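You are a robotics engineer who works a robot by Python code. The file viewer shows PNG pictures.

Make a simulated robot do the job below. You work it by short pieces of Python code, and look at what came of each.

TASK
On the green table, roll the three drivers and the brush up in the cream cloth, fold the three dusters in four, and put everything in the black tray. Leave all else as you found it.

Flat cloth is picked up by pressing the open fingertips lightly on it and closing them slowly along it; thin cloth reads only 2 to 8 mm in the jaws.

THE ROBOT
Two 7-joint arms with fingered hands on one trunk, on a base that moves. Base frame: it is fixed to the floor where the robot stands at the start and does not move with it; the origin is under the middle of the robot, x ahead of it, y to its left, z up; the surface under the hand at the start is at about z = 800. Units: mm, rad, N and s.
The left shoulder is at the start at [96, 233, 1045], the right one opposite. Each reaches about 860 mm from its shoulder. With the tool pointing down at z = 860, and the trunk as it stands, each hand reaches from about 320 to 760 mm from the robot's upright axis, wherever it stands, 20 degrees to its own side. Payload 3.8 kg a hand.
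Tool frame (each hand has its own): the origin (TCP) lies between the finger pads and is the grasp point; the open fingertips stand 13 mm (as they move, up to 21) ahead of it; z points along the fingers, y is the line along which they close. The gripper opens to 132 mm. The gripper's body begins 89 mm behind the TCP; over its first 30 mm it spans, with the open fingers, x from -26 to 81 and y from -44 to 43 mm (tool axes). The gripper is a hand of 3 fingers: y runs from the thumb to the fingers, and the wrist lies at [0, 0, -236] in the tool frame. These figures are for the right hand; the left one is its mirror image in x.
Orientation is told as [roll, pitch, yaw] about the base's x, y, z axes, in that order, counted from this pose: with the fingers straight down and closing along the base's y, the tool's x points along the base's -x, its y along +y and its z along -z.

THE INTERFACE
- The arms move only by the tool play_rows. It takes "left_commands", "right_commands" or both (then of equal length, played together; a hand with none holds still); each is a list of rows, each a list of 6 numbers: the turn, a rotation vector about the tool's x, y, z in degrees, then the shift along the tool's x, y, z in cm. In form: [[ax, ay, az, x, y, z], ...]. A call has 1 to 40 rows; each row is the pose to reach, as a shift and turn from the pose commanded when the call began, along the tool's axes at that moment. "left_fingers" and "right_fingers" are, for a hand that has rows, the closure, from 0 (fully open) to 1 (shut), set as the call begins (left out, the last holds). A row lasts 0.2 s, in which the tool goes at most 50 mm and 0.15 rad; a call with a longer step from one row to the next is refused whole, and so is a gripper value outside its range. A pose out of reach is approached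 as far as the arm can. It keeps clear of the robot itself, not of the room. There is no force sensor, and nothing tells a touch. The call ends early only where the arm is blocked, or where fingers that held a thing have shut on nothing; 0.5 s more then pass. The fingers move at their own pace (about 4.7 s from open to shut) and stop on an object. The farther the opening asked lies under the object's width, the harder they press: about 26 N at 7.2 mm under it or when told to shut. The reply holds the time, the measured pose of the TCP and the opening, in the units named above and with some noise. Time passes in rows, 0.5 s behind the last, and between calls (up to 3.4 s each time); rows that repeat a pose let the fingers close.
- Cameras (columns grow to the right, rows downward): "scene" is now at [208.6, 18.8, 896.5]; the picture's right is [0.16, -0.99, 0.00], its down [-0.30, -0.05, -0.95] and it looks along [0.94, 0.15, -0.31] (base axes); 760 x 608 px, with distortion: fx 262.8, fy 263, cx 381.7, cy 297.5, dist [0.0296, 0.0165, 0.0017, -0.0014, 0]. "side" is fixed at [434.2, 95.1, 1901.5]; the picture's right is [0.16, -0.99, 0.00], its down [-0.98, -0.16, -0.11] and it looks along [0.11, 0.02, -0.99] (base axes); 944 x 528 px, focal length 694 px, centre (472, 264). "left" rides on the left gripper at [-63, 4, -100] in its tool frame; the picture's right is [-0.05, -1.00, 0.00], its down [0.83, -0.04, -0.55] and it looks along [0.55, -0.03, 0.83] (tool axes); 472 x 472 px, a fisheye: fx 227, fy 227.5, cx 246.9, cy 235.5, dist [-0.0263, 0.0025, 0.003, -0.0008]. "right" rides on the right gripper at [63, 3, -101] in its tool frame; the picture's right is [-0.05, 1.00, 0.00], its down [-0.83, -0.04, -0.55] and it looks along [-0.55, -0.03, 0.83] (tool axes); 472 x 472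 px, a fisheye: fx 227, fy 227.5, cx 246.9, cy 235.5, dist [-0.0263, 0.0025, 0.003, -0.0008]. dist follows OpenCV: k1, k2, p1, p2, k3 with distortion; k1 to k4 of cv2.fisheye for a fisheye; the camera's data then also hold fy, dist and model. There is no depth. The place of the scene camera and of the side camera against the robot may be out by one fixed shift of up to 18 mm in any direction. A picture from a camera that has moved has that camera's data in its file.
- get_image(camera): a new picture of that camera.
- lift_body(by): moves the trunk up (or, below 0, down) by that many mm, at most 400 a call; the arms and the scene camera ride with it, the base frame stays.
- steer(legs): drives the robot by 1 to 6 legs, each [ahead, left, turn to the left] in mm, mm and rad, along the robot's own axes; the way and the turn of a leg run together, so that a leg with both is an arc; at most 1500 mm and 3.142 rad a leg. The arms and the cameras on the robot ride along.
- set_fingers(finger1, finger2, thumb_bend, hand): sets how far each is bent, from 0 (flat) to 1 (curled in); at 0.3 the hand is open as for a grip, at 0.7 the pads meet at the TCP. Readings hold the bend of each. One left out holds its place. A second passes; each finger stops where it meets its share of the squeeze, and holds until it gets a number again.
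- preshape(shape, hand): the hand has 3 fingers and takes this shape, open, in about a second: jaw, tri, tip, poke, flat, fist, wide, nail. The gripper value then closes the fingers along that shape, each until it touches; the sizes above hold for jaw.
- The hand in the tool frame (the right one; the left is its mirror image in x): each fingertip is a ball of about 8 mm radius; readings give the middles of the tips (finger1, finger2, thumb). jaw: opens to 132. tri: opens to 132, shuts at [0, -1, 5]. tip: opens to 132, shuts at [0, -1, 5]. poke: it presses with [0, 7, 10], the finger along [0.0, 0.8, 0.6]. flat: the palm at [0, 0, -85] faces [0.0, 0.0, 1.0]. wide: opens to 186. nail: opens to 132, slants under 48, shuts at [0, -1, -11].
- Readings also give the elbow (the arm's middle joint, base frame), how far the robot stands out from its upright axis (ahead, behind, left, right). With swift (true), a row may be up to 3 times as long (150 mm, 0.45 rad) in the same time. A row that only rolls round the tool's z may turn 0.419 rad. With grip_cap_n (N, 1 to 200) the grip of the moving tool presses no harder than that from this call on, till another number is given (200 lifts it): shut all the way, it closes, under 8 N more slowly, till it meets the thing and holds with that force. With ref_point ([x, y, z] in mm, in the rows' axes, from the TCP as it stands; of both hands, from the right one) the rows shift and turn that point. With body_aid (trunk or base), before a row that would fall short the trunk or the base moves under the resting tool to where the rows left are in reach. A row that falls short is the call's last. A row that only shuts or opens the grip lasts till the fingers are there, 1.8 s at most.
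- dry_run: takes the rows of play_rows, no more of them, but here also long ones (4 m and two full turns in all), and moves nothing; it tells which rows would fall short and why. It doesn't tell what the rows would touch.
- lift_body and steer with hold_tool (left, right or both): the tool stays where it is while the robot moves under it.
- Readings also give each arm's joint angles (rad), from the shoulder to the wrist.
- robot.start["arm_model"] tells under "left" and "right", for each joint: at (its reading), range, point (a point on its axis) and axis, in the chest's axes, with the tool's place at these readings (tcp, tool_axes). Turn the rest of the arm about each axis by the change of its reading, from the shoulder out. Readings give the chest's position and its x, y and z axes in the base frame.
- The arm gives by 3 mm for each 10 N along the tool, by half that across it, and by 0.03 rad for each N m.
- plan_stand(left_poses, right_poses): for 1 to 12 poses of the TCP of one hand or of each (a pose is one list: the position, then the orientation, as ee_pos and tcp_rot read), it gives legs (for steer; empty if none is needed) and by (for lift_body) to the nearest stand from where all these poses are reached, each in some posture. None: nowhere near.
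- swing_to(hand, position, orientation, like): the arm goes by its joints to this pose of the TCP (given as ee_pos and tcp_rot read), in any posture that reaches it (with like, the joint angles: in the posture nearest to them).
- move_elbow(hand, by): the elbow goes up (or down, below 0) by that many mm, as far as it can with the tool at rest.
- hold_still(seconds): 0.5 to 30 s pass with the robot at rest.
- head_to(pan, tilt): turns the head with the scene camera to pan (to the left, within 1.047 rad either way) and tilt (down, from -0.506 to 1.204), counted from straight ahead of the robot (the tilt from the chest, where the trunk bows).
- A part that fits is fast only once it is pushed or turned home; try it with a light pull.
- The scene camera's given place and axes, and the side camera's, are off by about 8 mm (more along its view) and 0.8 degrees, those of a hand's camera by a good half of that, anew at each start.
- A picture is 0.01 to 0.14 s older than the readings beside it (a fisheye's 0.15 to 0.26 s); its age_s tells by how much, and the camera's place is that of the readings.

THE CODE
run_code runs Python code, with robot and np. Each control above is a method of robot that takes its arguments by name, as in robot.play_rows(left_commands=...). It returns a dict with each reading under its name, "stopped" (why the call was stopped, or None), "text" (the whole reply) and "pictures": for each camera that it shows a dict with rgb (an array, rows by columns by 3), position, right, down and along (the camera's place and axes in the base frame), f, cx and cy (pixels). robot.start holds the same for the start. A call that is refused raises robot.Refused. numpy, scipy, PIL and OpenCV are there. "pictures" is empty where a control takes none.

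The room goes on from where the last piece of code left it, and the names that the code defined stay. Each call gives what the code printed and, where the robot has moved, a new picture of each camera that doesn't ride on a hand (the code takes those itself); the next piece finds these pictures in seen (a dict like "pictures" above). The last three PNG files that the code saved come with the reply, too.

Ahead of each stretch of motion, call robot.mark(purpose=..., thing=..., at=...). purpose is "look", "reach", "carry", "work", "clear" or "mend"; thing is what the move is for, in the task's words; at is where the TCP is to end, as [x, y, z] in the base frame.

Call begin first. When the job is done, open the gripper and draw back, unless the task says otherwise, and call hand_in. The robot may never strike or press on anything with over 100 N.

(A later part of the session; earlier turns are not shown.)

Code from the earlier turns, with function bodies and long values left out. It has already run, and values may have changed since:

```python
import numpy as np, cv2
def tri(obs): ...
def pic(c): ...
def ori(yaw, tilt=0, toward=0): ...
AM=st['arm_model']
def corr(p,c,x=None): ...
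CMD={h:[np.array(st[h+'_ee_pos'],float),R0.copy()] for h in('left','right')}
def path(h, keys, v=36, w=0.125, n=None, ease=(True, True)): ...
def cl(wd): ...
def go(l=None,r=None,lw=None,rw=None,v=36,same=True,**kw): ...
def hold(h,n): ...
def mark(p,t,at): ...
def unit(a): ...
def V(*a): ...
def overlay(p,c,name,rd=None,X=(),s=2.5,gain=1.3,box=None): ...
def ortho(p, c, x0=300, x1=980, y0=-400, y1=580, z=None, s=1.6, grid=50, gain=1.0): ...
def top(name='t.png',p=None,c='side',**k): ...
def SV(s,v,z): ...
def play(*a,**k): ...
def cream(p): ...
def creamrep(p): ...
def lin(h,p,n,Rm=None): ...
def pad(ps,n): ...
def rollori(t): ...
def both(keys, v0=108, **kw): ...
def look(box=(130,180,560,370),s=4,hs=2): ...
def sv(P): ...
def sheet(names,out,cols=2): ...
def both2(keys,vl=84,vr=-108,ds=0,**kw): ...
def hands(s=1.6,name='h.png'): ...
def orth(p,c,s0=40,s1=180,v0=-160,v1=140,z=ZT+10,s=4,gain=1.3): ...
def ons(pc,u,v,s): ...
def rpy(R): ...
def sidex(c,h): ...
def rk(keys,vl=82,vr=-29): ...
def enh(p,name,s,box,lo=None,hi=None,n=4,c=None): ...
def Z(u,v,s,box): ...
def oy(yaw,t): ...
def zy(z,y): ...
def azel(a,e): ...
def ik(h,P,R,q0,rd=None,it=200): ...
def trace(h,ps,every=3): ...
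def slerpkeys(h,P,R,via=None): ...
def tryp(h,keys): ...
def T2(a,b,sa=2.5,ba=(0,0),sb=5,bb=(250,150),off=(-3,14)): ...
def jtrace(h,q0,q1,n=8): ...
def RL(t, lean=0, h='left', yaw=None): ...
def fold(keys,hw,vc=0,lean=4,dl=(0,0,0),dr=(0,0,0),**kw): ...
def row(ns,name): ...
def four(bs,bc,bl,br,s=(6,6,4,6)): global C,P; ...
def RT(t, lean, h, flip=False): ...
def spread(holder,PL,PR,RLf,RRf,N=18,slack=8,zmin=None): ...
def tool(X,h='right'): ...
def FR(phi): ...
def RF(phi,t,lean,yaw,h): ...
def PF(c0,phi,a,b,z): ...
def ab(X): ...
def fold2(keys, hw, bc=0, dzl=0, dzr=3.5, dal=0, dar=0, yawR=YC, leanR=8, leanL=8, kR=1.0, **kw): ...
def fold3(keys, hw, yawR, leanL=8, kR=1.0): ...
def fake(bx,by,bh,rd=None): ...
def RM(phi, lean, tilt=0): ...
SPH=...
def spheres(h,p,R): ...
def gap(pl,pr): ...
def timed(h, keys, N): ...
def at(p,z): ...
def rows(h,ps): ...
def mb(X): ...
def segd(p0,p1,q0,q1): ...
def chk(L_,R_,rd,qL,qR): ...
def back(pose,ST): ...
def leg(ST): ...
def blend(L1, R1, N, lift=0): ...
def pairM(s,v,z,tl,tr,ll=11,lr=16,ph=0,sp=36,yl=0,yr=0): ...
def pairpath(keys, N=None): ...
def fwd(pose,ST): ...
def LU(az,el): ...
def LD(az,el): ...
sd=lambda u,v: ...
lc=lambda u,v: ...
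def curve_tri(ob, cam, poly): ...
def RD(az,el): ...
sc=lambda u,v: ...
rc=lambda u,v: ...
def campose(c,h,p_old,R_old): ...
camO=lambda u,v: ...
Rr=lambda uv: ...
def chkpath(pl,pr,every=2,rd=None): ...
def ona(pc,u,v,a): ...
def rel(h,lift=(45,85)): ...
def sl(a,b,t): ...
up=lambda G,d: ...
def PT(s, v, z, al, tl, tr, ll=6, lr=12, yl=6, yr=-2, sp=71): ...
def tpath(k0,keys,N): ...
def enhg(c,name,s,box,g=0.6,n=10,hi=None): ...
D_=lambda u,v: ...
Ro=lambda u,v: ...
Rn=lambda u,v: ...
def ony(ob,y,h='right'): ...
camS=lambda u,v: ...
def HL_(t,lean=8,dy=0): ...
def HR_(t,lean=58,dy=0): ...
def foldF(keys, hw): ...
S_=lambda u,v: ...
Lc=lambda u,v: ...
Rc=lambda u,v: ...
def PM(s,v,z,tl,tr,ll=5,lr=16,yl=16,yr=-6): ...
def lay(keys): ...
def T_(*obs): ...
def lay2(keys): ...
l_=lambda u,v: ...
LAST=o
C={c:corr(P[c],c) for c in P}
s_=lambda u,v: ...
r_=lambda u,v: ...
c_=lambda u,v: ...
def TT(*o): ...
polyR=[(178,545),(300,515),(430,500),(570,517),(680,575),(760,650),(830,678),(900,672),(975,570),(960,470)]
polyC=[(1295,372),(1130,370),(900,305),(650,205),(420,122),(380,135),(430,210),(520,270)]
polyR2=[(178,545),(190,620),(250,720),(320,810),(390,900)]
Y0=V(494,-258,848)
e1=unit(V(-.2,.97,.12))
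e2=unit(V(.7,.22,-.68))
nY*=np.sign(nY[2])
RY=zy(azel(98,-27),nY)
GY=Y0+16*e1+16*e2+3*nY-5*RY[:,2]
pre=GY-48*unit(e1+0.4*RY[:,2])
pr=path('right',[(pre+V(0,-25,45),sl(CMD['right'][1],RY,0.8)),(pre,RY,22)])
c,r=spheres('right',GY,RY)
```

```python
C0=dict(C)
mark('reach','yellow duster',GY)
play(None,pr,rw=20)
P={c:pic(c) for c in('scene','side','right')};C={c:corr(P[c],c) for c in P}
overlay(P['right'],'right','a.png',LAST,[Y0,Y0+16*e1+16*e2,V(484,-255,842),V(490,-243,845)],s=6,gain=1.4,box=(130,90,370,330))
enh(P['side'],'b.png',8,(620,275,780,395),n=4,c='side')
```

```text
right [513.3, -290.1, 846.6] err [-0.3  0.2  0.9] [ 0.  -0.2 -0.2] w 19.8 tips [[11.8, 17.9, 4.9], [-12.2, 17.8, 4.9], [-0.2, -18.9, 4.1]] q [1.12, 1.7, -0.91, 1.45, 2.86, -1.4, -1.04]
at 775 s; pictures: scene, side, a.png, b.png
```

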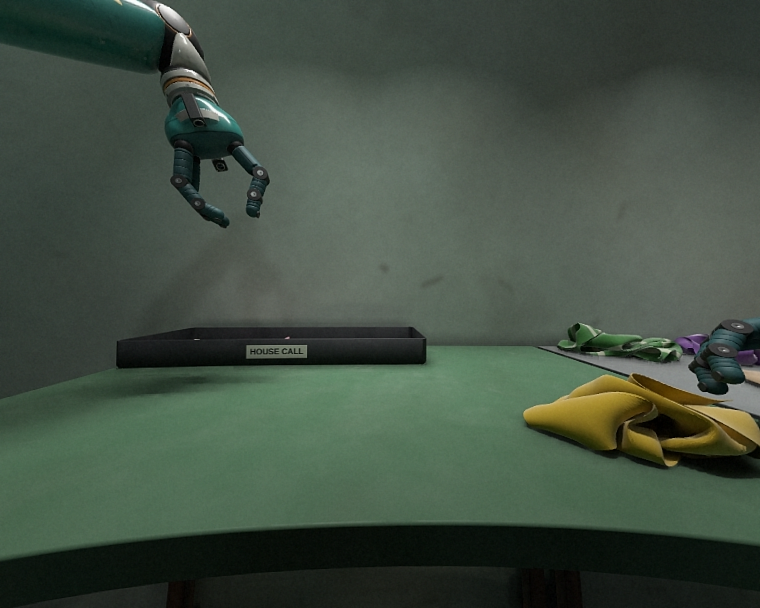

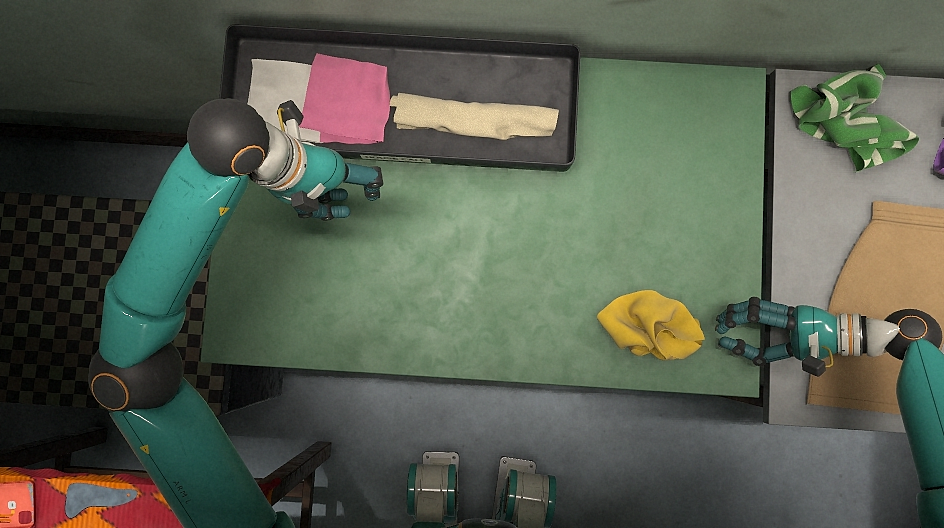

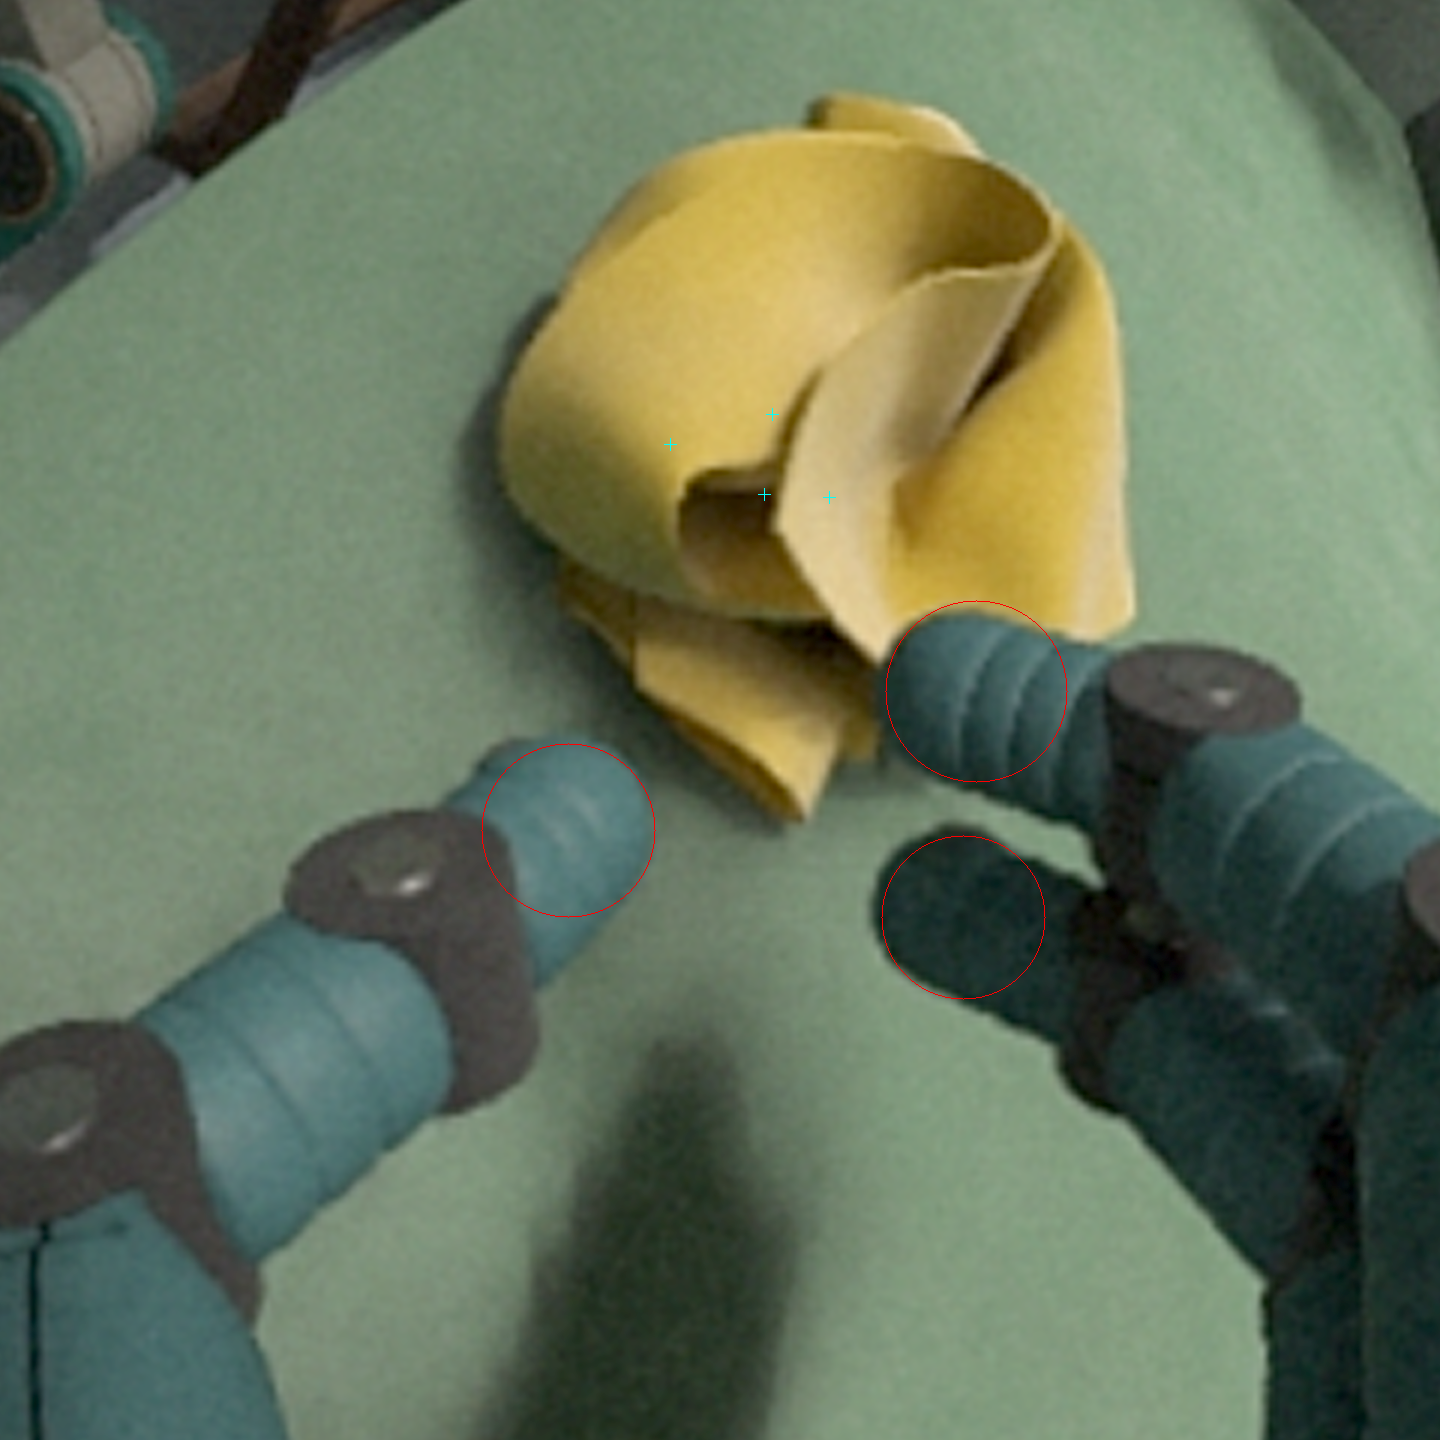

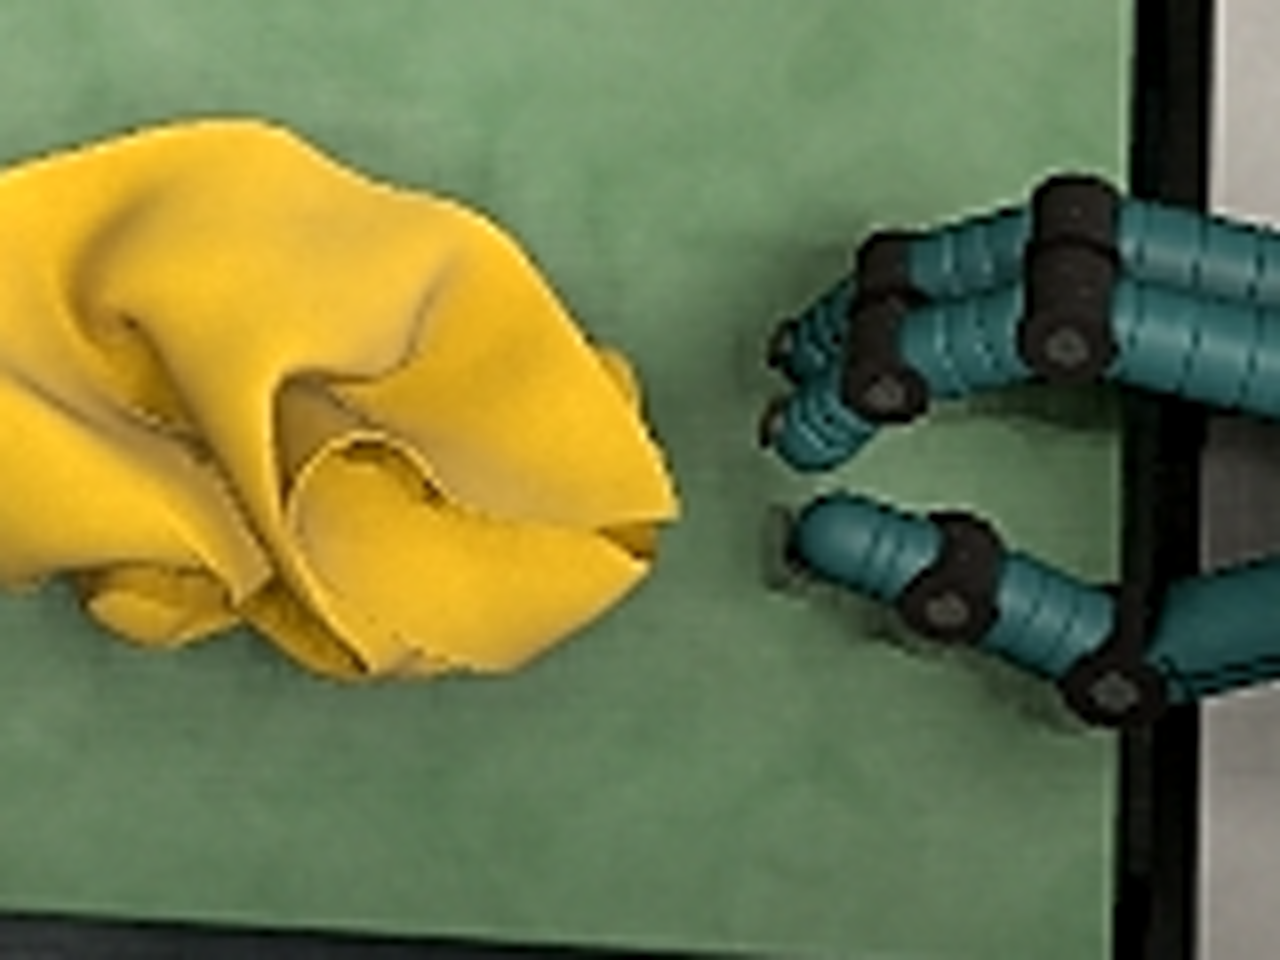

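```python
s_=lambda u,v:(C0['side'],585+u/10-.5,275+v/10-.5);r0=lambda u,v:(C0['right'],255+u/12-.5,120+v/12-.5);r1=lambda u,v:(C['right'],130+u/6-.5,90+v/6-.5)
print('corner',TT(r0(178,545),r1(775,528)),TT(s_(1197,648),r1(775,528)))
Yc=tri([r0(178,545),r1(775,528),s_(1197,648)])[0];print(Yc)
pe=[(205,440),(330,495),(455,550)]
for p in[(690,482),(720,473),(750,470),(778,466)]:
    X,e=curve_tri(r1(*p),r0,pe);print('wall',p,X,e,np.round([(X-Yc)@e1,(X-Yc)@e2,(X-Yc)@nY],1))
for p in[(800,575),(840,625),(880,662)]:
    X,e=curve_tri(r1(*p),r0,polyR2);print('e2',p,X,e,np.round([(X-Yc)@e1,(X-Yc)@e2,(X-Yc)@nY],1))
for p in[(790,440),(820,370),(870,320),(930,275)]:
    X,e=curve_tri(r1(*p),s_,[(1197,648),(1100,655),(1000,655),(930,630),(880,585),(820,543)]);print('e1',p,X,e,np.round([(X-Yc)@e1,(X-Yc)@e2,(X-Yc)@nY],1))
enhg('right','a.png',16,(230,140,300,210),g=0.6,n=10,hi=190)
```

```text
corner (array([ 496.9, -258.3,  845.8]), array([0.4, 0.4])) (array([ 495.2, -257.5,  845.3]), array([2.2, 2.2]))
[ 495.6 -257.9  845.6]
wall (690, 482) [ 488.5 -252.9  838.2] 0.1 [  5.4   1.2 -10. ]
wall (720, 473) [ 490.4 -248.1  838. ] 0.0 [ 9.6  3.7 -8.6]
wall (750, 470) [ 493.1 -241.9  836.3] 0.0 [14.9  8.1 -7.6]
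wall (778, 466) [ 495.6 -236.2  835.1] 0.0 [19.8 11.9 -6.5]
e2 (800, 575) [ 503.1 -256.8  842.5] 0.0 [-0.8  7.6  3. ]
e2 (840, 625) [ 511.2 -252.8  837.9] 0.0 [ 0.9 17.3  5.4]
e2 (880, 662) [ 519.1 -247.9  833.8] 0.1 [ 3.6 26.7  8.1]
e1 (790, 440) [ 492.2 -253.3  851.7] 0.0 [ 5.9 -5.5  2.3]
e1 (820, 370) [ 489.9 -243.2  853.7] 0.0 [16.4 -6.2  2.7]
e1 (870, 320) [ 489.6 -241.3  861.4] 0.0 [ 19.2 -11.3   8.2]
e1 (930, 275) [ 490.1 -242.4  870.8] 0.0 [ 19.2 -17.5  15.3]
at 775 s; pictures: a.png
```

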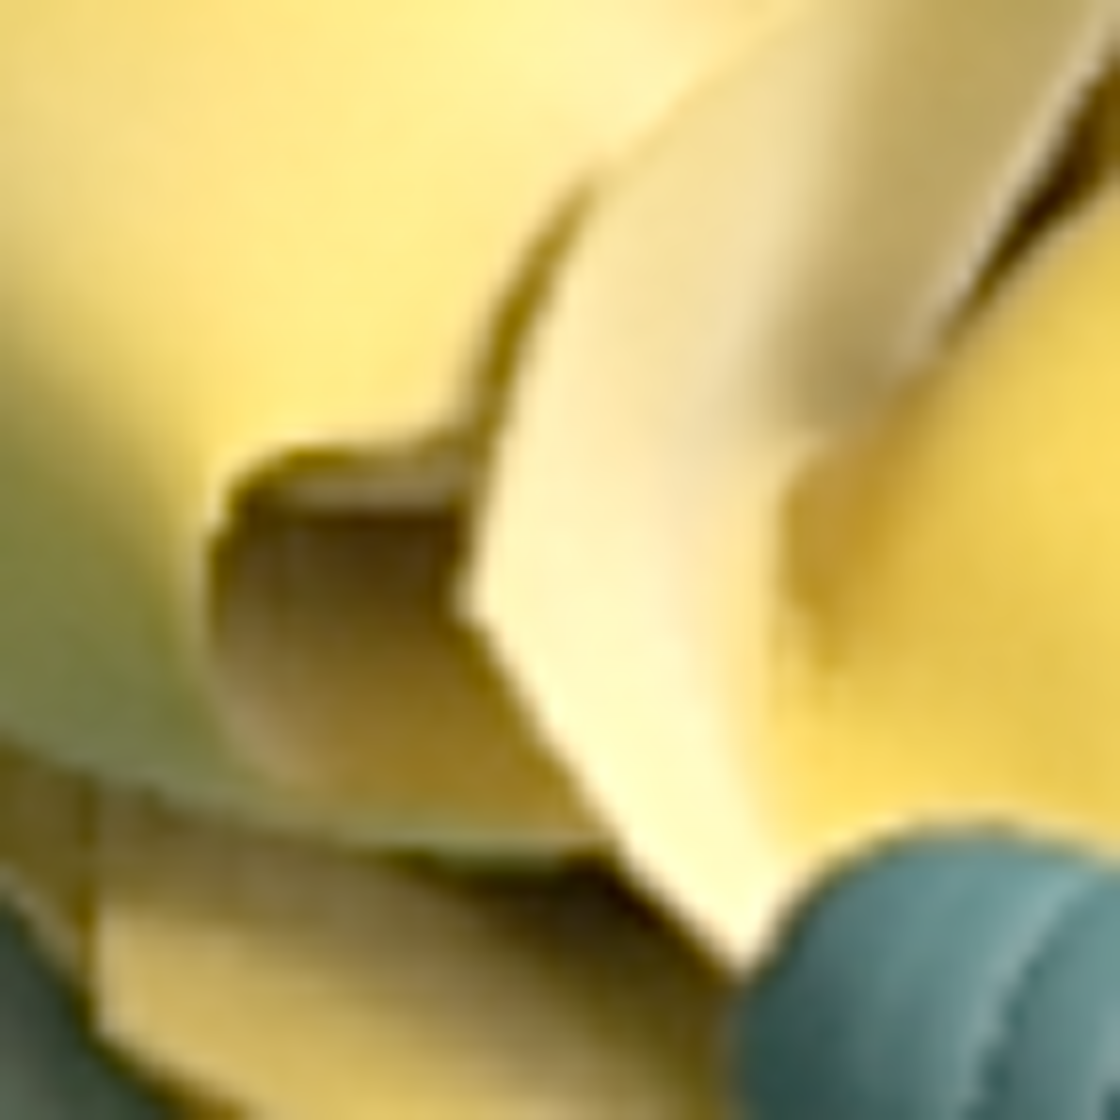

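```python
e1=unit(V(-.35,.9,.27));e2=unit(V(.82,.33,-.45));nY2=unit(np.cross(e2,e1));RY2=zy(azel(98,-26),unit(nY+nY2))
pin=Yc+15*e1+16*e2;Th=pin+1*nY2-8*RY2[:,1];tcp=lambda T,R:T+18.9*R[:,1]-4*R[:,2]
G1=tcp(Th,RY2);Gm=tcp(V(501,-263,833),RY2);print(Th,G1,Gm)
pr=path('right',[(Gm,RY2,14),(G1,RY2,9)])
o=play(None,pr,dry=True)
if 'every row' in o['text']:
    play(None,pr)
    P={c:pic(c) for c in('scene','side','right')};C={c:corr(P[c],c) for c in P}
    enhg('right','a.png',8,(170,130,340,290),g=0.7,n=4,hi=200)
    enh(P['side'],'b.png',10,(650,285,770,375),n=4,c='side');enhg('scene','c.png',10,(640,340,760,450),g=0.7,n=4,hi=170)
```

```text
[ 499.2 -242.5  837.8] [ 511.2 -238.2  852.4] [ 512.9 -258.6  847.6]
every row is in reach
right fingertips at the last pose, as now bent (base frame): [[512.0, -224.0, 870.0], [531.0, -229.0, 855.0], [499.0, -243.0, 838.0]]
right [511.0, -238.8, 852.3] err [-0.2 -0.6 -0.1] [-0.1 -0.  -0.2] w 19.8 tips [[11.8, 17.9, 4.9], [-12.2, 17.8, 4.9], [-0.2, -18.9, 4.1]] q [1.12, 1.68, -0.87, 1.6, 2.84, -1.26, -1.06]
at 777 s; pictures: scene, side, a.png, b.png, c.png
```

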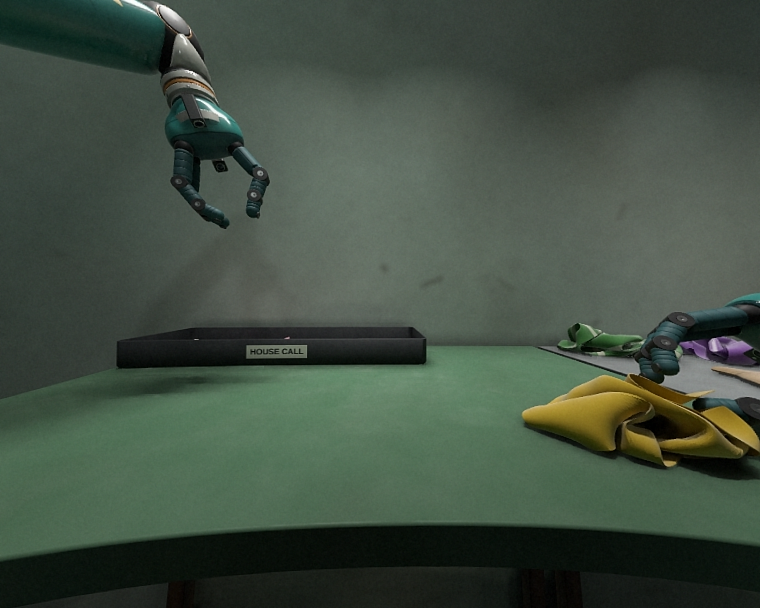

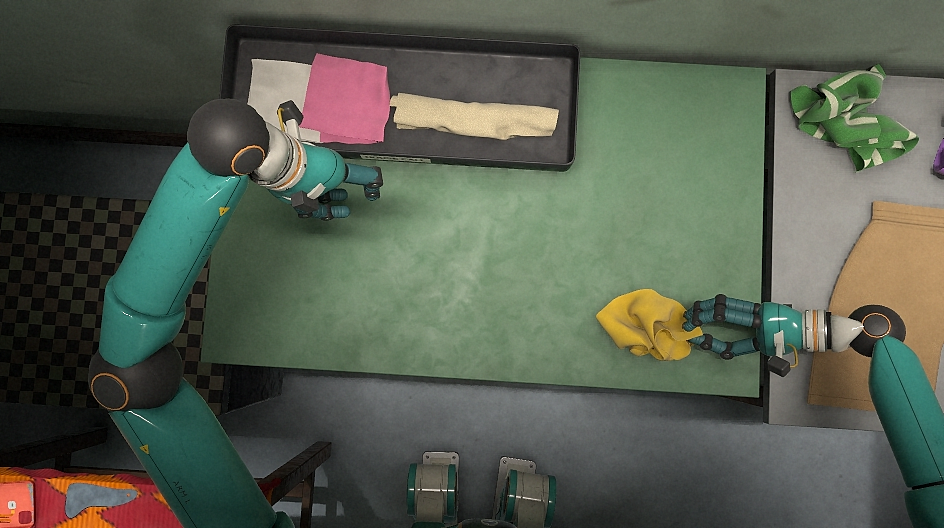

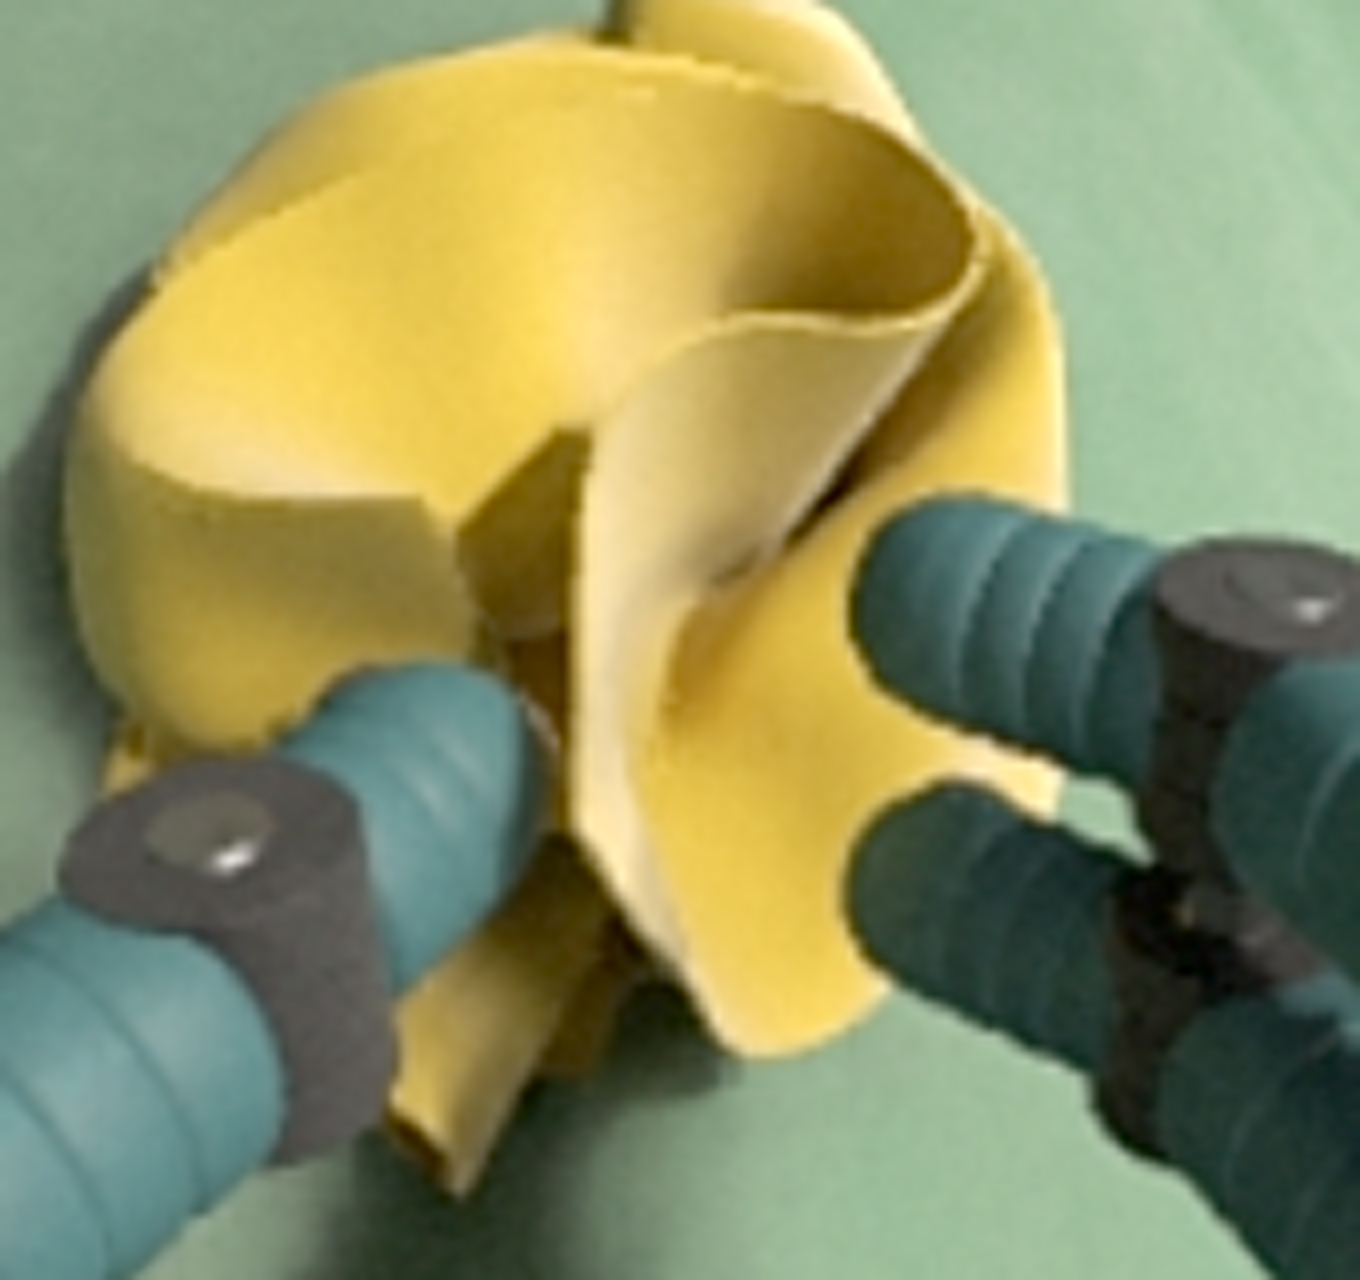

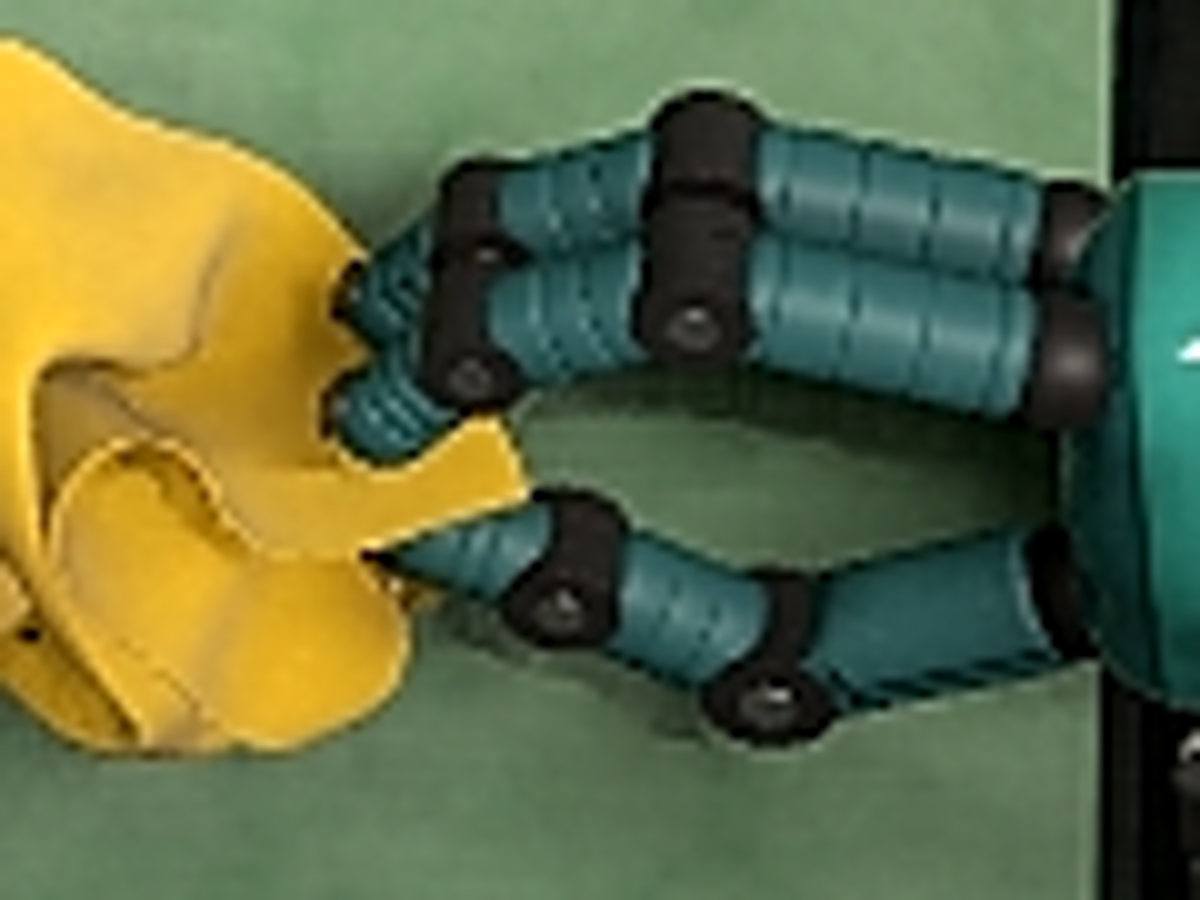

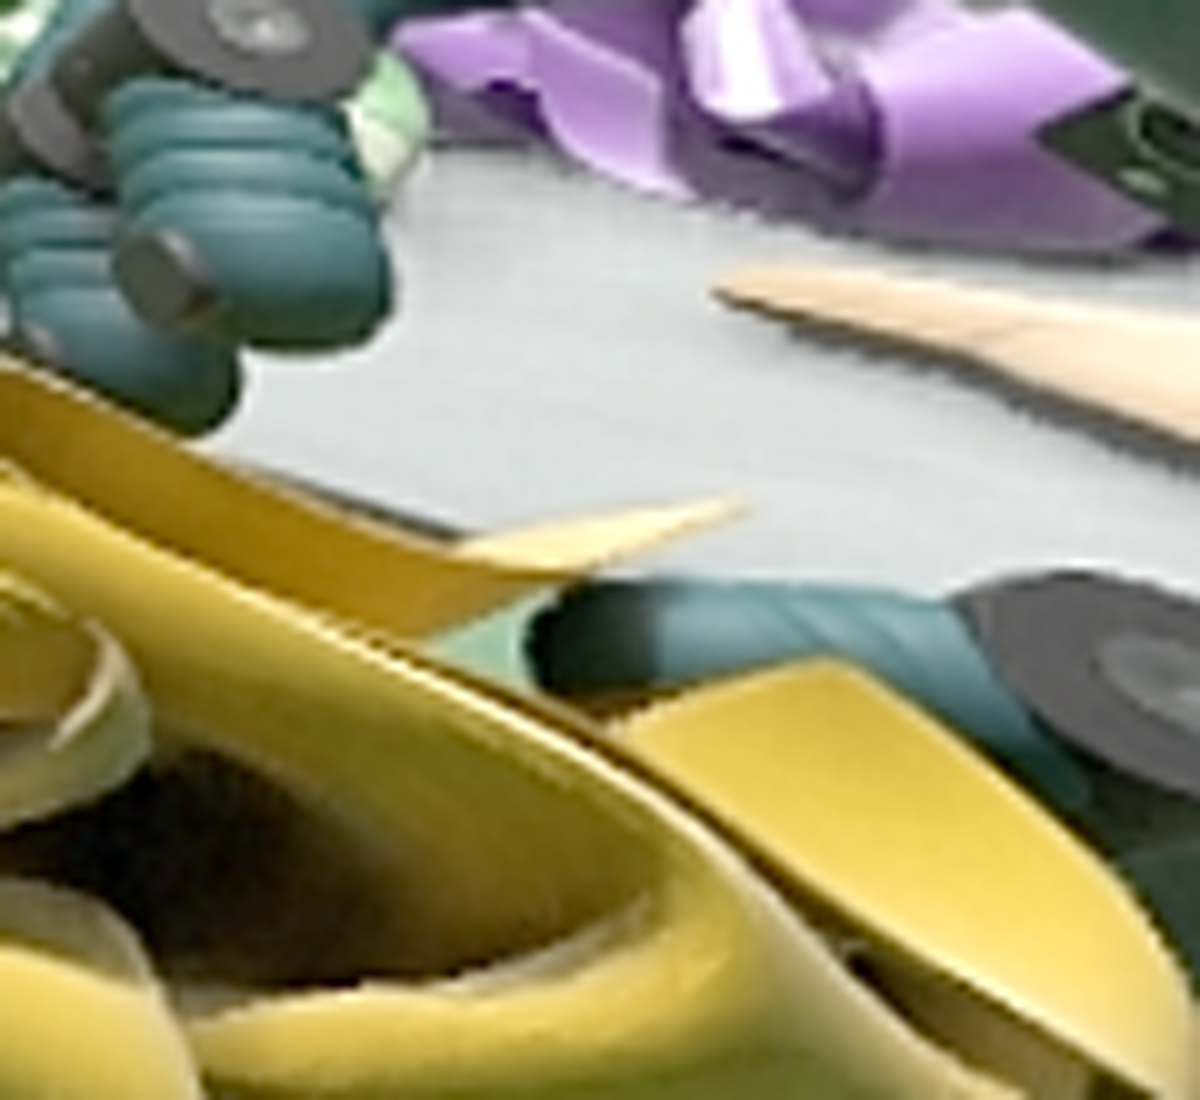

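```python
r1=lambda u,v:(C['right'],170+u/8-.5,130+v/8-.5);s1=lambda u,v:(C['side'],650+u/10-.5,285+v/10-.5);c1=lambda u,v:(C['scene'],640+u/10-.5,340+v/10-.5)
X,e=tri([r1(575,830),s1(530,490),c1(745,503)]);print(X,e,tool(X))
X,e=tri([r1(575,830),c1(745,503)]);print(X,e,tool(X))
for p in[(578,700),(580,560),(600,420)]:
    X,e=curve_tri(r1(*p),c1,[(745,503),(580,575),(450,550),(200,440),(0,350)]);print('e1',tool(X),e)
for p in[(620,905),(680,975),(735,1050)]:
    X,e=curve_tri(r1(*p),s1,[(530,490),(495,415),(440,330),(360,260)]);print('e2',tool(X),e)
```

```text
[ 500.8 -251.8  854.7] [1.7934528476881146, 1.2244829209195822, 2.005627250447684] [  7.   -9.9 -11.4]
[ 501.1 -253.   855.2] [1.67579617709786, 1.675796177098028] [  6.9 -10.  -12.7]
e1 [ 5.7 -8.8  5.2] 0.0
e1 [13.2 -8.3 11. ] 0.0
e1 [20.6 -6.8 18.1] 0.1
e2 [-4.2 -6.4 -4.8] 0.0
e2 [-15.4  -2.9   2.3] 0.1
e2 [-32.4   0.4  16.1] 1.6
at 777 s; pictures: none, as the robot has not moved
```

```python
G2=G1+RY2@V(-3,-2,9.5);G3=G2+RY2@V(0,-3,0)
play(None,timed('right',[(2,G2,RY2)],2))
play(None,timed('right',[(3,G3,RY2),(6,G3,RY2)],6),rw=0,grip_cap_n=20)
P={c:pic(c) for c in('scene','side','right')};C={c:corr(P[c],c) for c in P}
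enhg('right','a.png',8,(170,130,340,290),g=0.7,n=3,hi=200)
enh(P['side'],'b.png',10,(650,285,770,375),n=2,c='side');enhg('scene','c.png',10,(640,340,760,450),g=0.7,n=3,hi=170)
```

```text
right [510.7, -231.4, 845.6] err [-0.4 -0.3  0.5] [-0.1 -0.  -0.2] w 19.8 tips [[11.8, 17.9, 4.9], [-12.2, 17.8, 4.9], [-0.2, -18.9, 4.1]] q [1.12, 1.67, -0.87, 1.61, 2.83, -1.24, -1.06]
right [509.0, -232.6, 843.2] err [-0.3 -0.3  0.1] [-0.1 -0.  -0.2] w 0.0 tips [[11.8, 1.8, 4.8], [-12.2, 2.0, 5.7], [-0.6, -5.2, 4.0]] q [1.11, 1.67, -0.87, 1.61, 2.83, -1.24, -1.07]
at 779 s; pictures: scene, side, a.png, b.png, c.png
```

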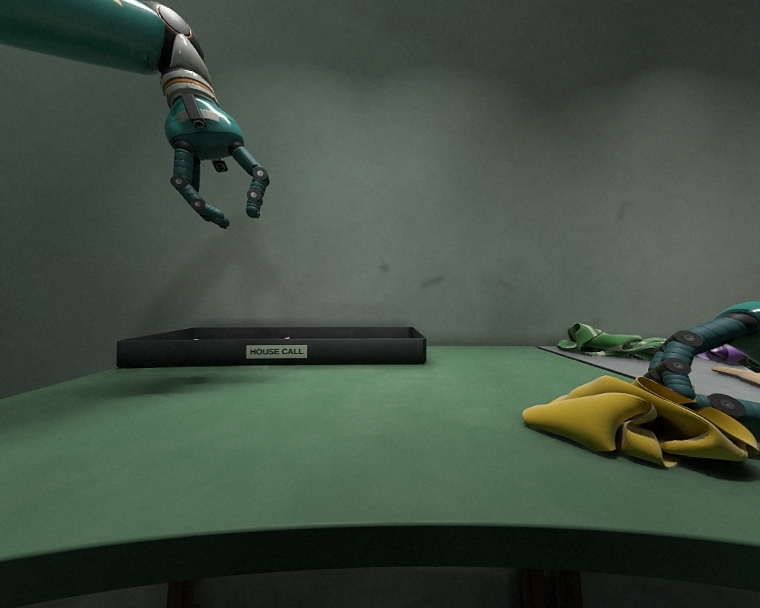

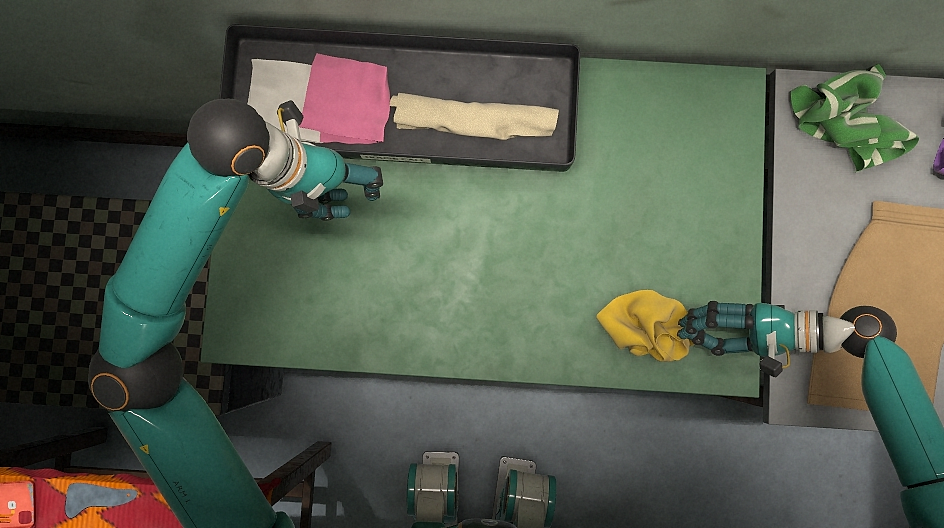

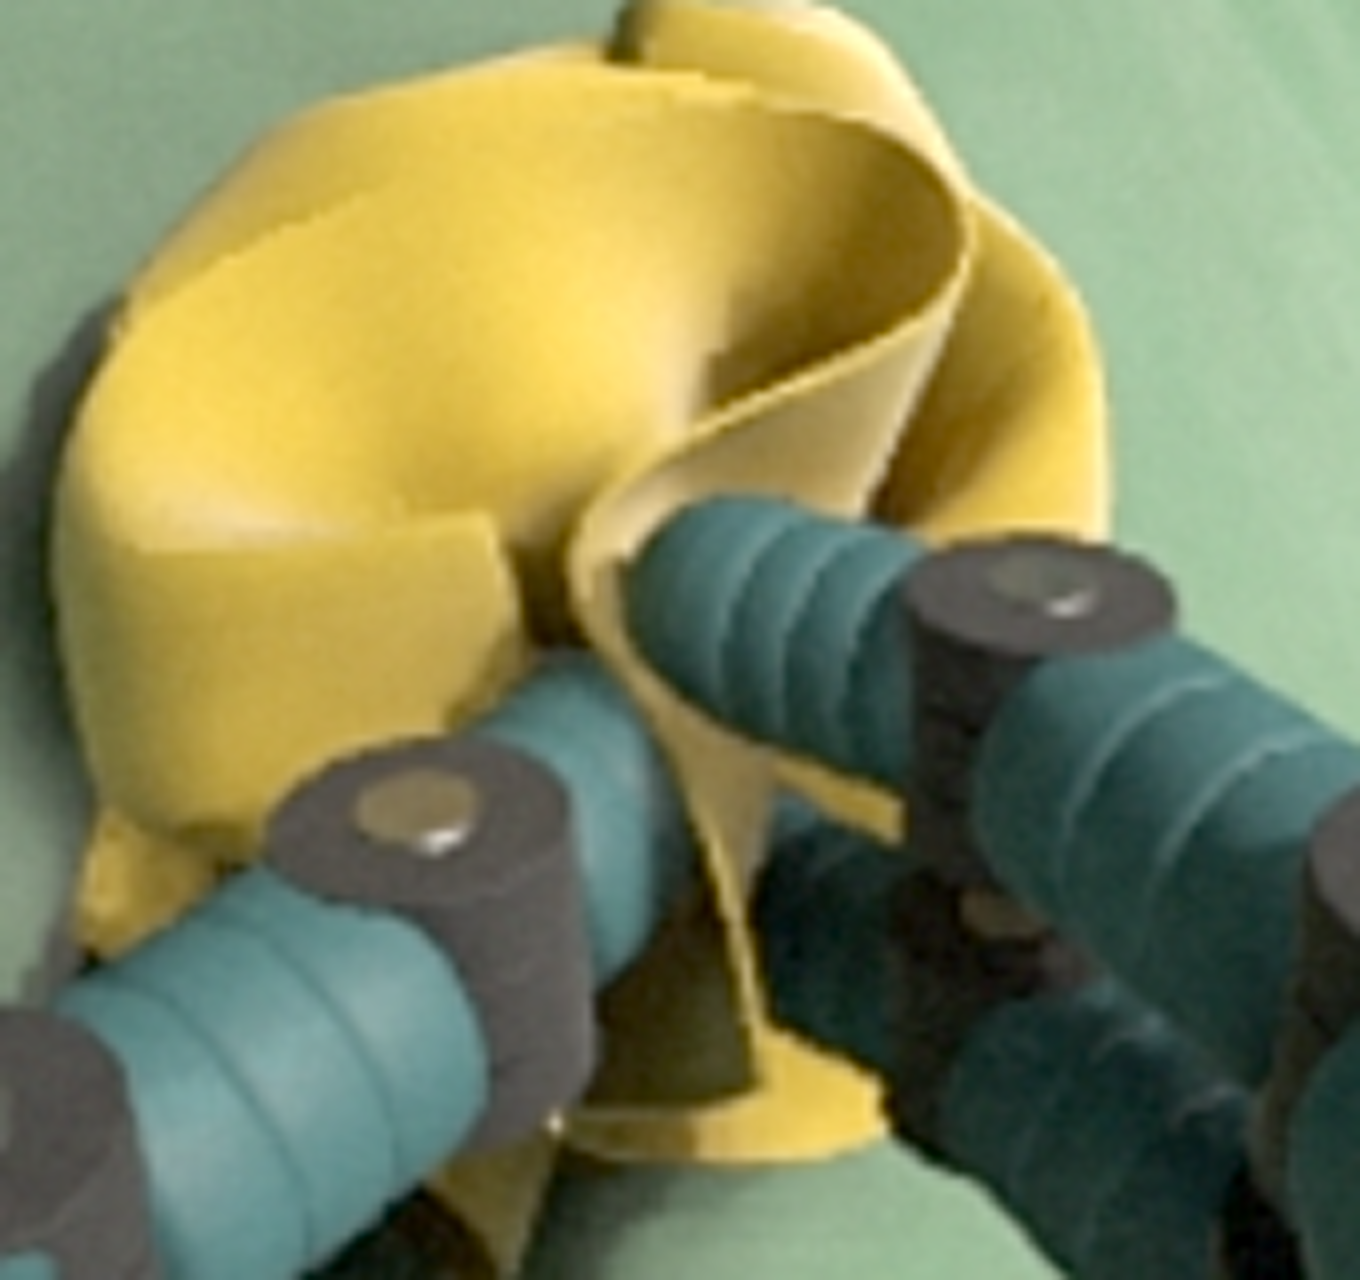

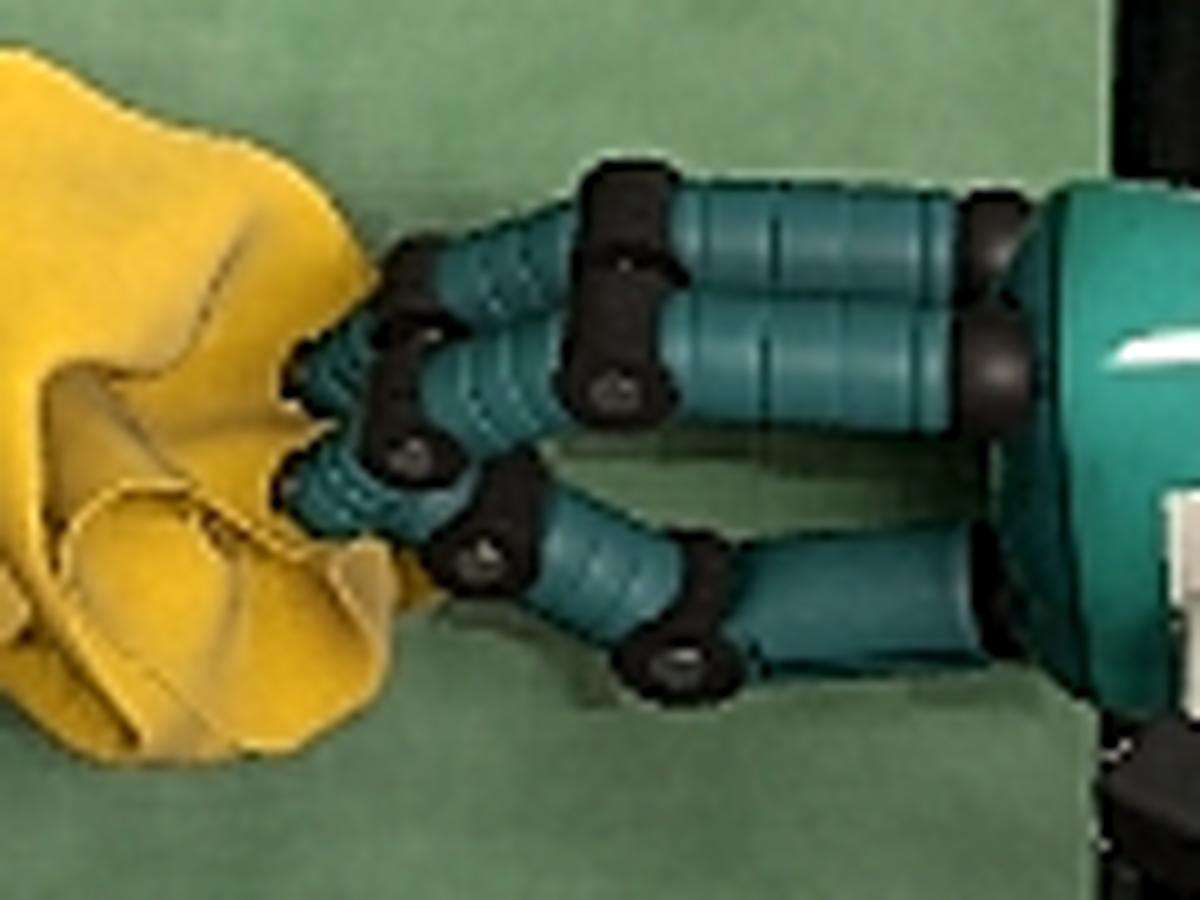

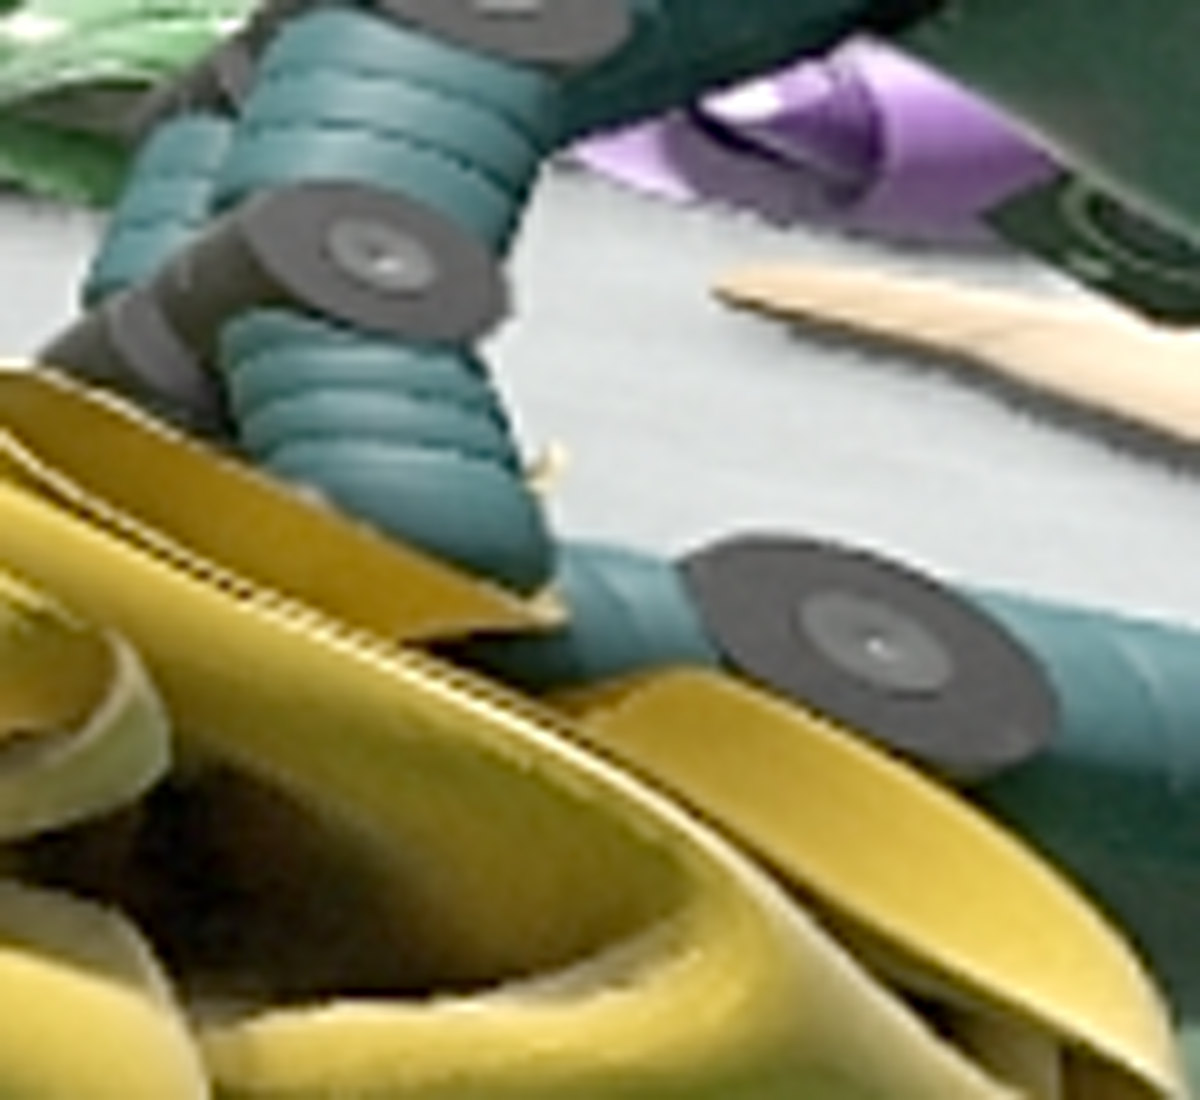

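```python
RHg=ori(-72);HG=V(562,55,1152);R1=CMD['right'][1];p0=CMD['right'][0]
pr=path('right',[(p0+V(2,-2,40),sl(R1,RHg,0.08),16),(V(520,-195,985),sl(R1,RHg,0.5),26),(V(545,-80,1110),sl(R1,RHg,0.88),30),(HG,RHg,24)])
Lp=V(515,235,955);RLp=LU(-72,-15)
pl=path('left',[(V(550,255,1010),sl(CMD['left'][1],RLp,0.5)),(Lp,RLp)],n=len(pr))
print(len(pl),len(pr));trace('right',pr,4);trace('left',pl,4);chkpath(pl,pr,4)
o=play(pl,pr,dry=True)
```

```text
20 20
3 [1.26, 1.8, -0.82, 1.74, 2.71, -1.2, -0.71] 0.0 elbow [ 246. -514. 1088.] wrist [ 527. -420. 1048.]
7 [1.68, 1.66, -0.73, 1.84, 2.21, -1.46, 0.18] 0.0 elbow [ 291. -492. 1095.] wrist [ 514. -317. 1190.]
11 [2.21, 1.2, -0.87, 1.58, 1.96, -1.94, 0.71] 0.0 elbow [ 397. -378. 1140.] wrist [ 530. -172. 1312.]
15 [2.56, 0.86, -1.2, 1.17, 1.97, -2.01, 0.76] 0.0 elbow [ 410. -257. 1213.] wrist [ 550.  -42. 1366.]
19 [2.77, 0.5, -1.55, 0.65, 2.12, -2.01, 0.59] 0.0 elbow [ 379. -135. 1249.] wrist [ 562.   55. 1388.]
3 [2.08, 1.32, -0.95, 1.48, -1.16, 1.64, -0.72] 0.0 elbow [ 311.  489. 1115.] wrist [ 540.  354. 1251.]
7 [1.82, 1.54, -0.81, 1.78, -1.09, 1.27, -1.07] 0.0 elbow [ 248.  537. 1094.] wrist [ 482.  385. 1202.]
11 [1.51, 1.72, -0.7, 1.94, -0.88, 0.89, -1.63] 0.0 elbow [ 191.  561. 1089.] wrist [ 448.  417. 1140.]
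15 [1.14, 1.75, -0.56, 1.97, -0.42, 0.69, -2.52] 0.0 elbow [ 167.  569. 1075.] wrist [ 437.  442. 1063.]
19 [0.96, 1.65, -0.45, 1.92, -0.27, 0.75, -2.97] 0.0 elbow [ 171.  572. 1038.] wrist [ 444.  452. 1016.]
3 d 509 Lq4 1.48 q6 1.64 e 0.000 | Rq4 1.74 e 0.000 | arms 722 hands 444 q7 [-0.7 -0.7] Rq6 -1.20
7 d 452 Lq4 1.78 q6 1.27 e 0.000 | Rq4 1.84 e 0.000 | arms 634 hands 385 q7 [-1.1  0.2] Rq6 -1.46
11 d 380 Lq4 1.94 q6 0.89 e 0.000 | Rq4 1.58 e 0.000 | arms 555 hands 320 q7 [-1.6  0.7] Rq6 -1.94
15 d 312 Lq4 1.97 q6 0.69 e 0.000 | Rq4 1.17 e 0.000 | arms 515 hands 267 q7 [-2.5  0.8] Rq6 -2.01
19 d 271 Lq4 1.92 q6 0.75 e 0.000 | Rq4 0.65 e 0.000 | arms 476 hands 228 q7 [-3.   0.6] Rq6 -2.01
every row is in reach
left fingertips at the last pose, as now bent (base frame): [[537.0, 234.0, 966.0], [535.0, 240.0, 943.0], [495.0, 224.0, 954.0]]
right fingertips at the last pose, as now bent (base frame): [[560.0, 67.0, 1147.0], [567.0, 44.0, 1146.0], [557.0, 53.0, 1148.0]]
at 779 s; pictures: scene, side
```

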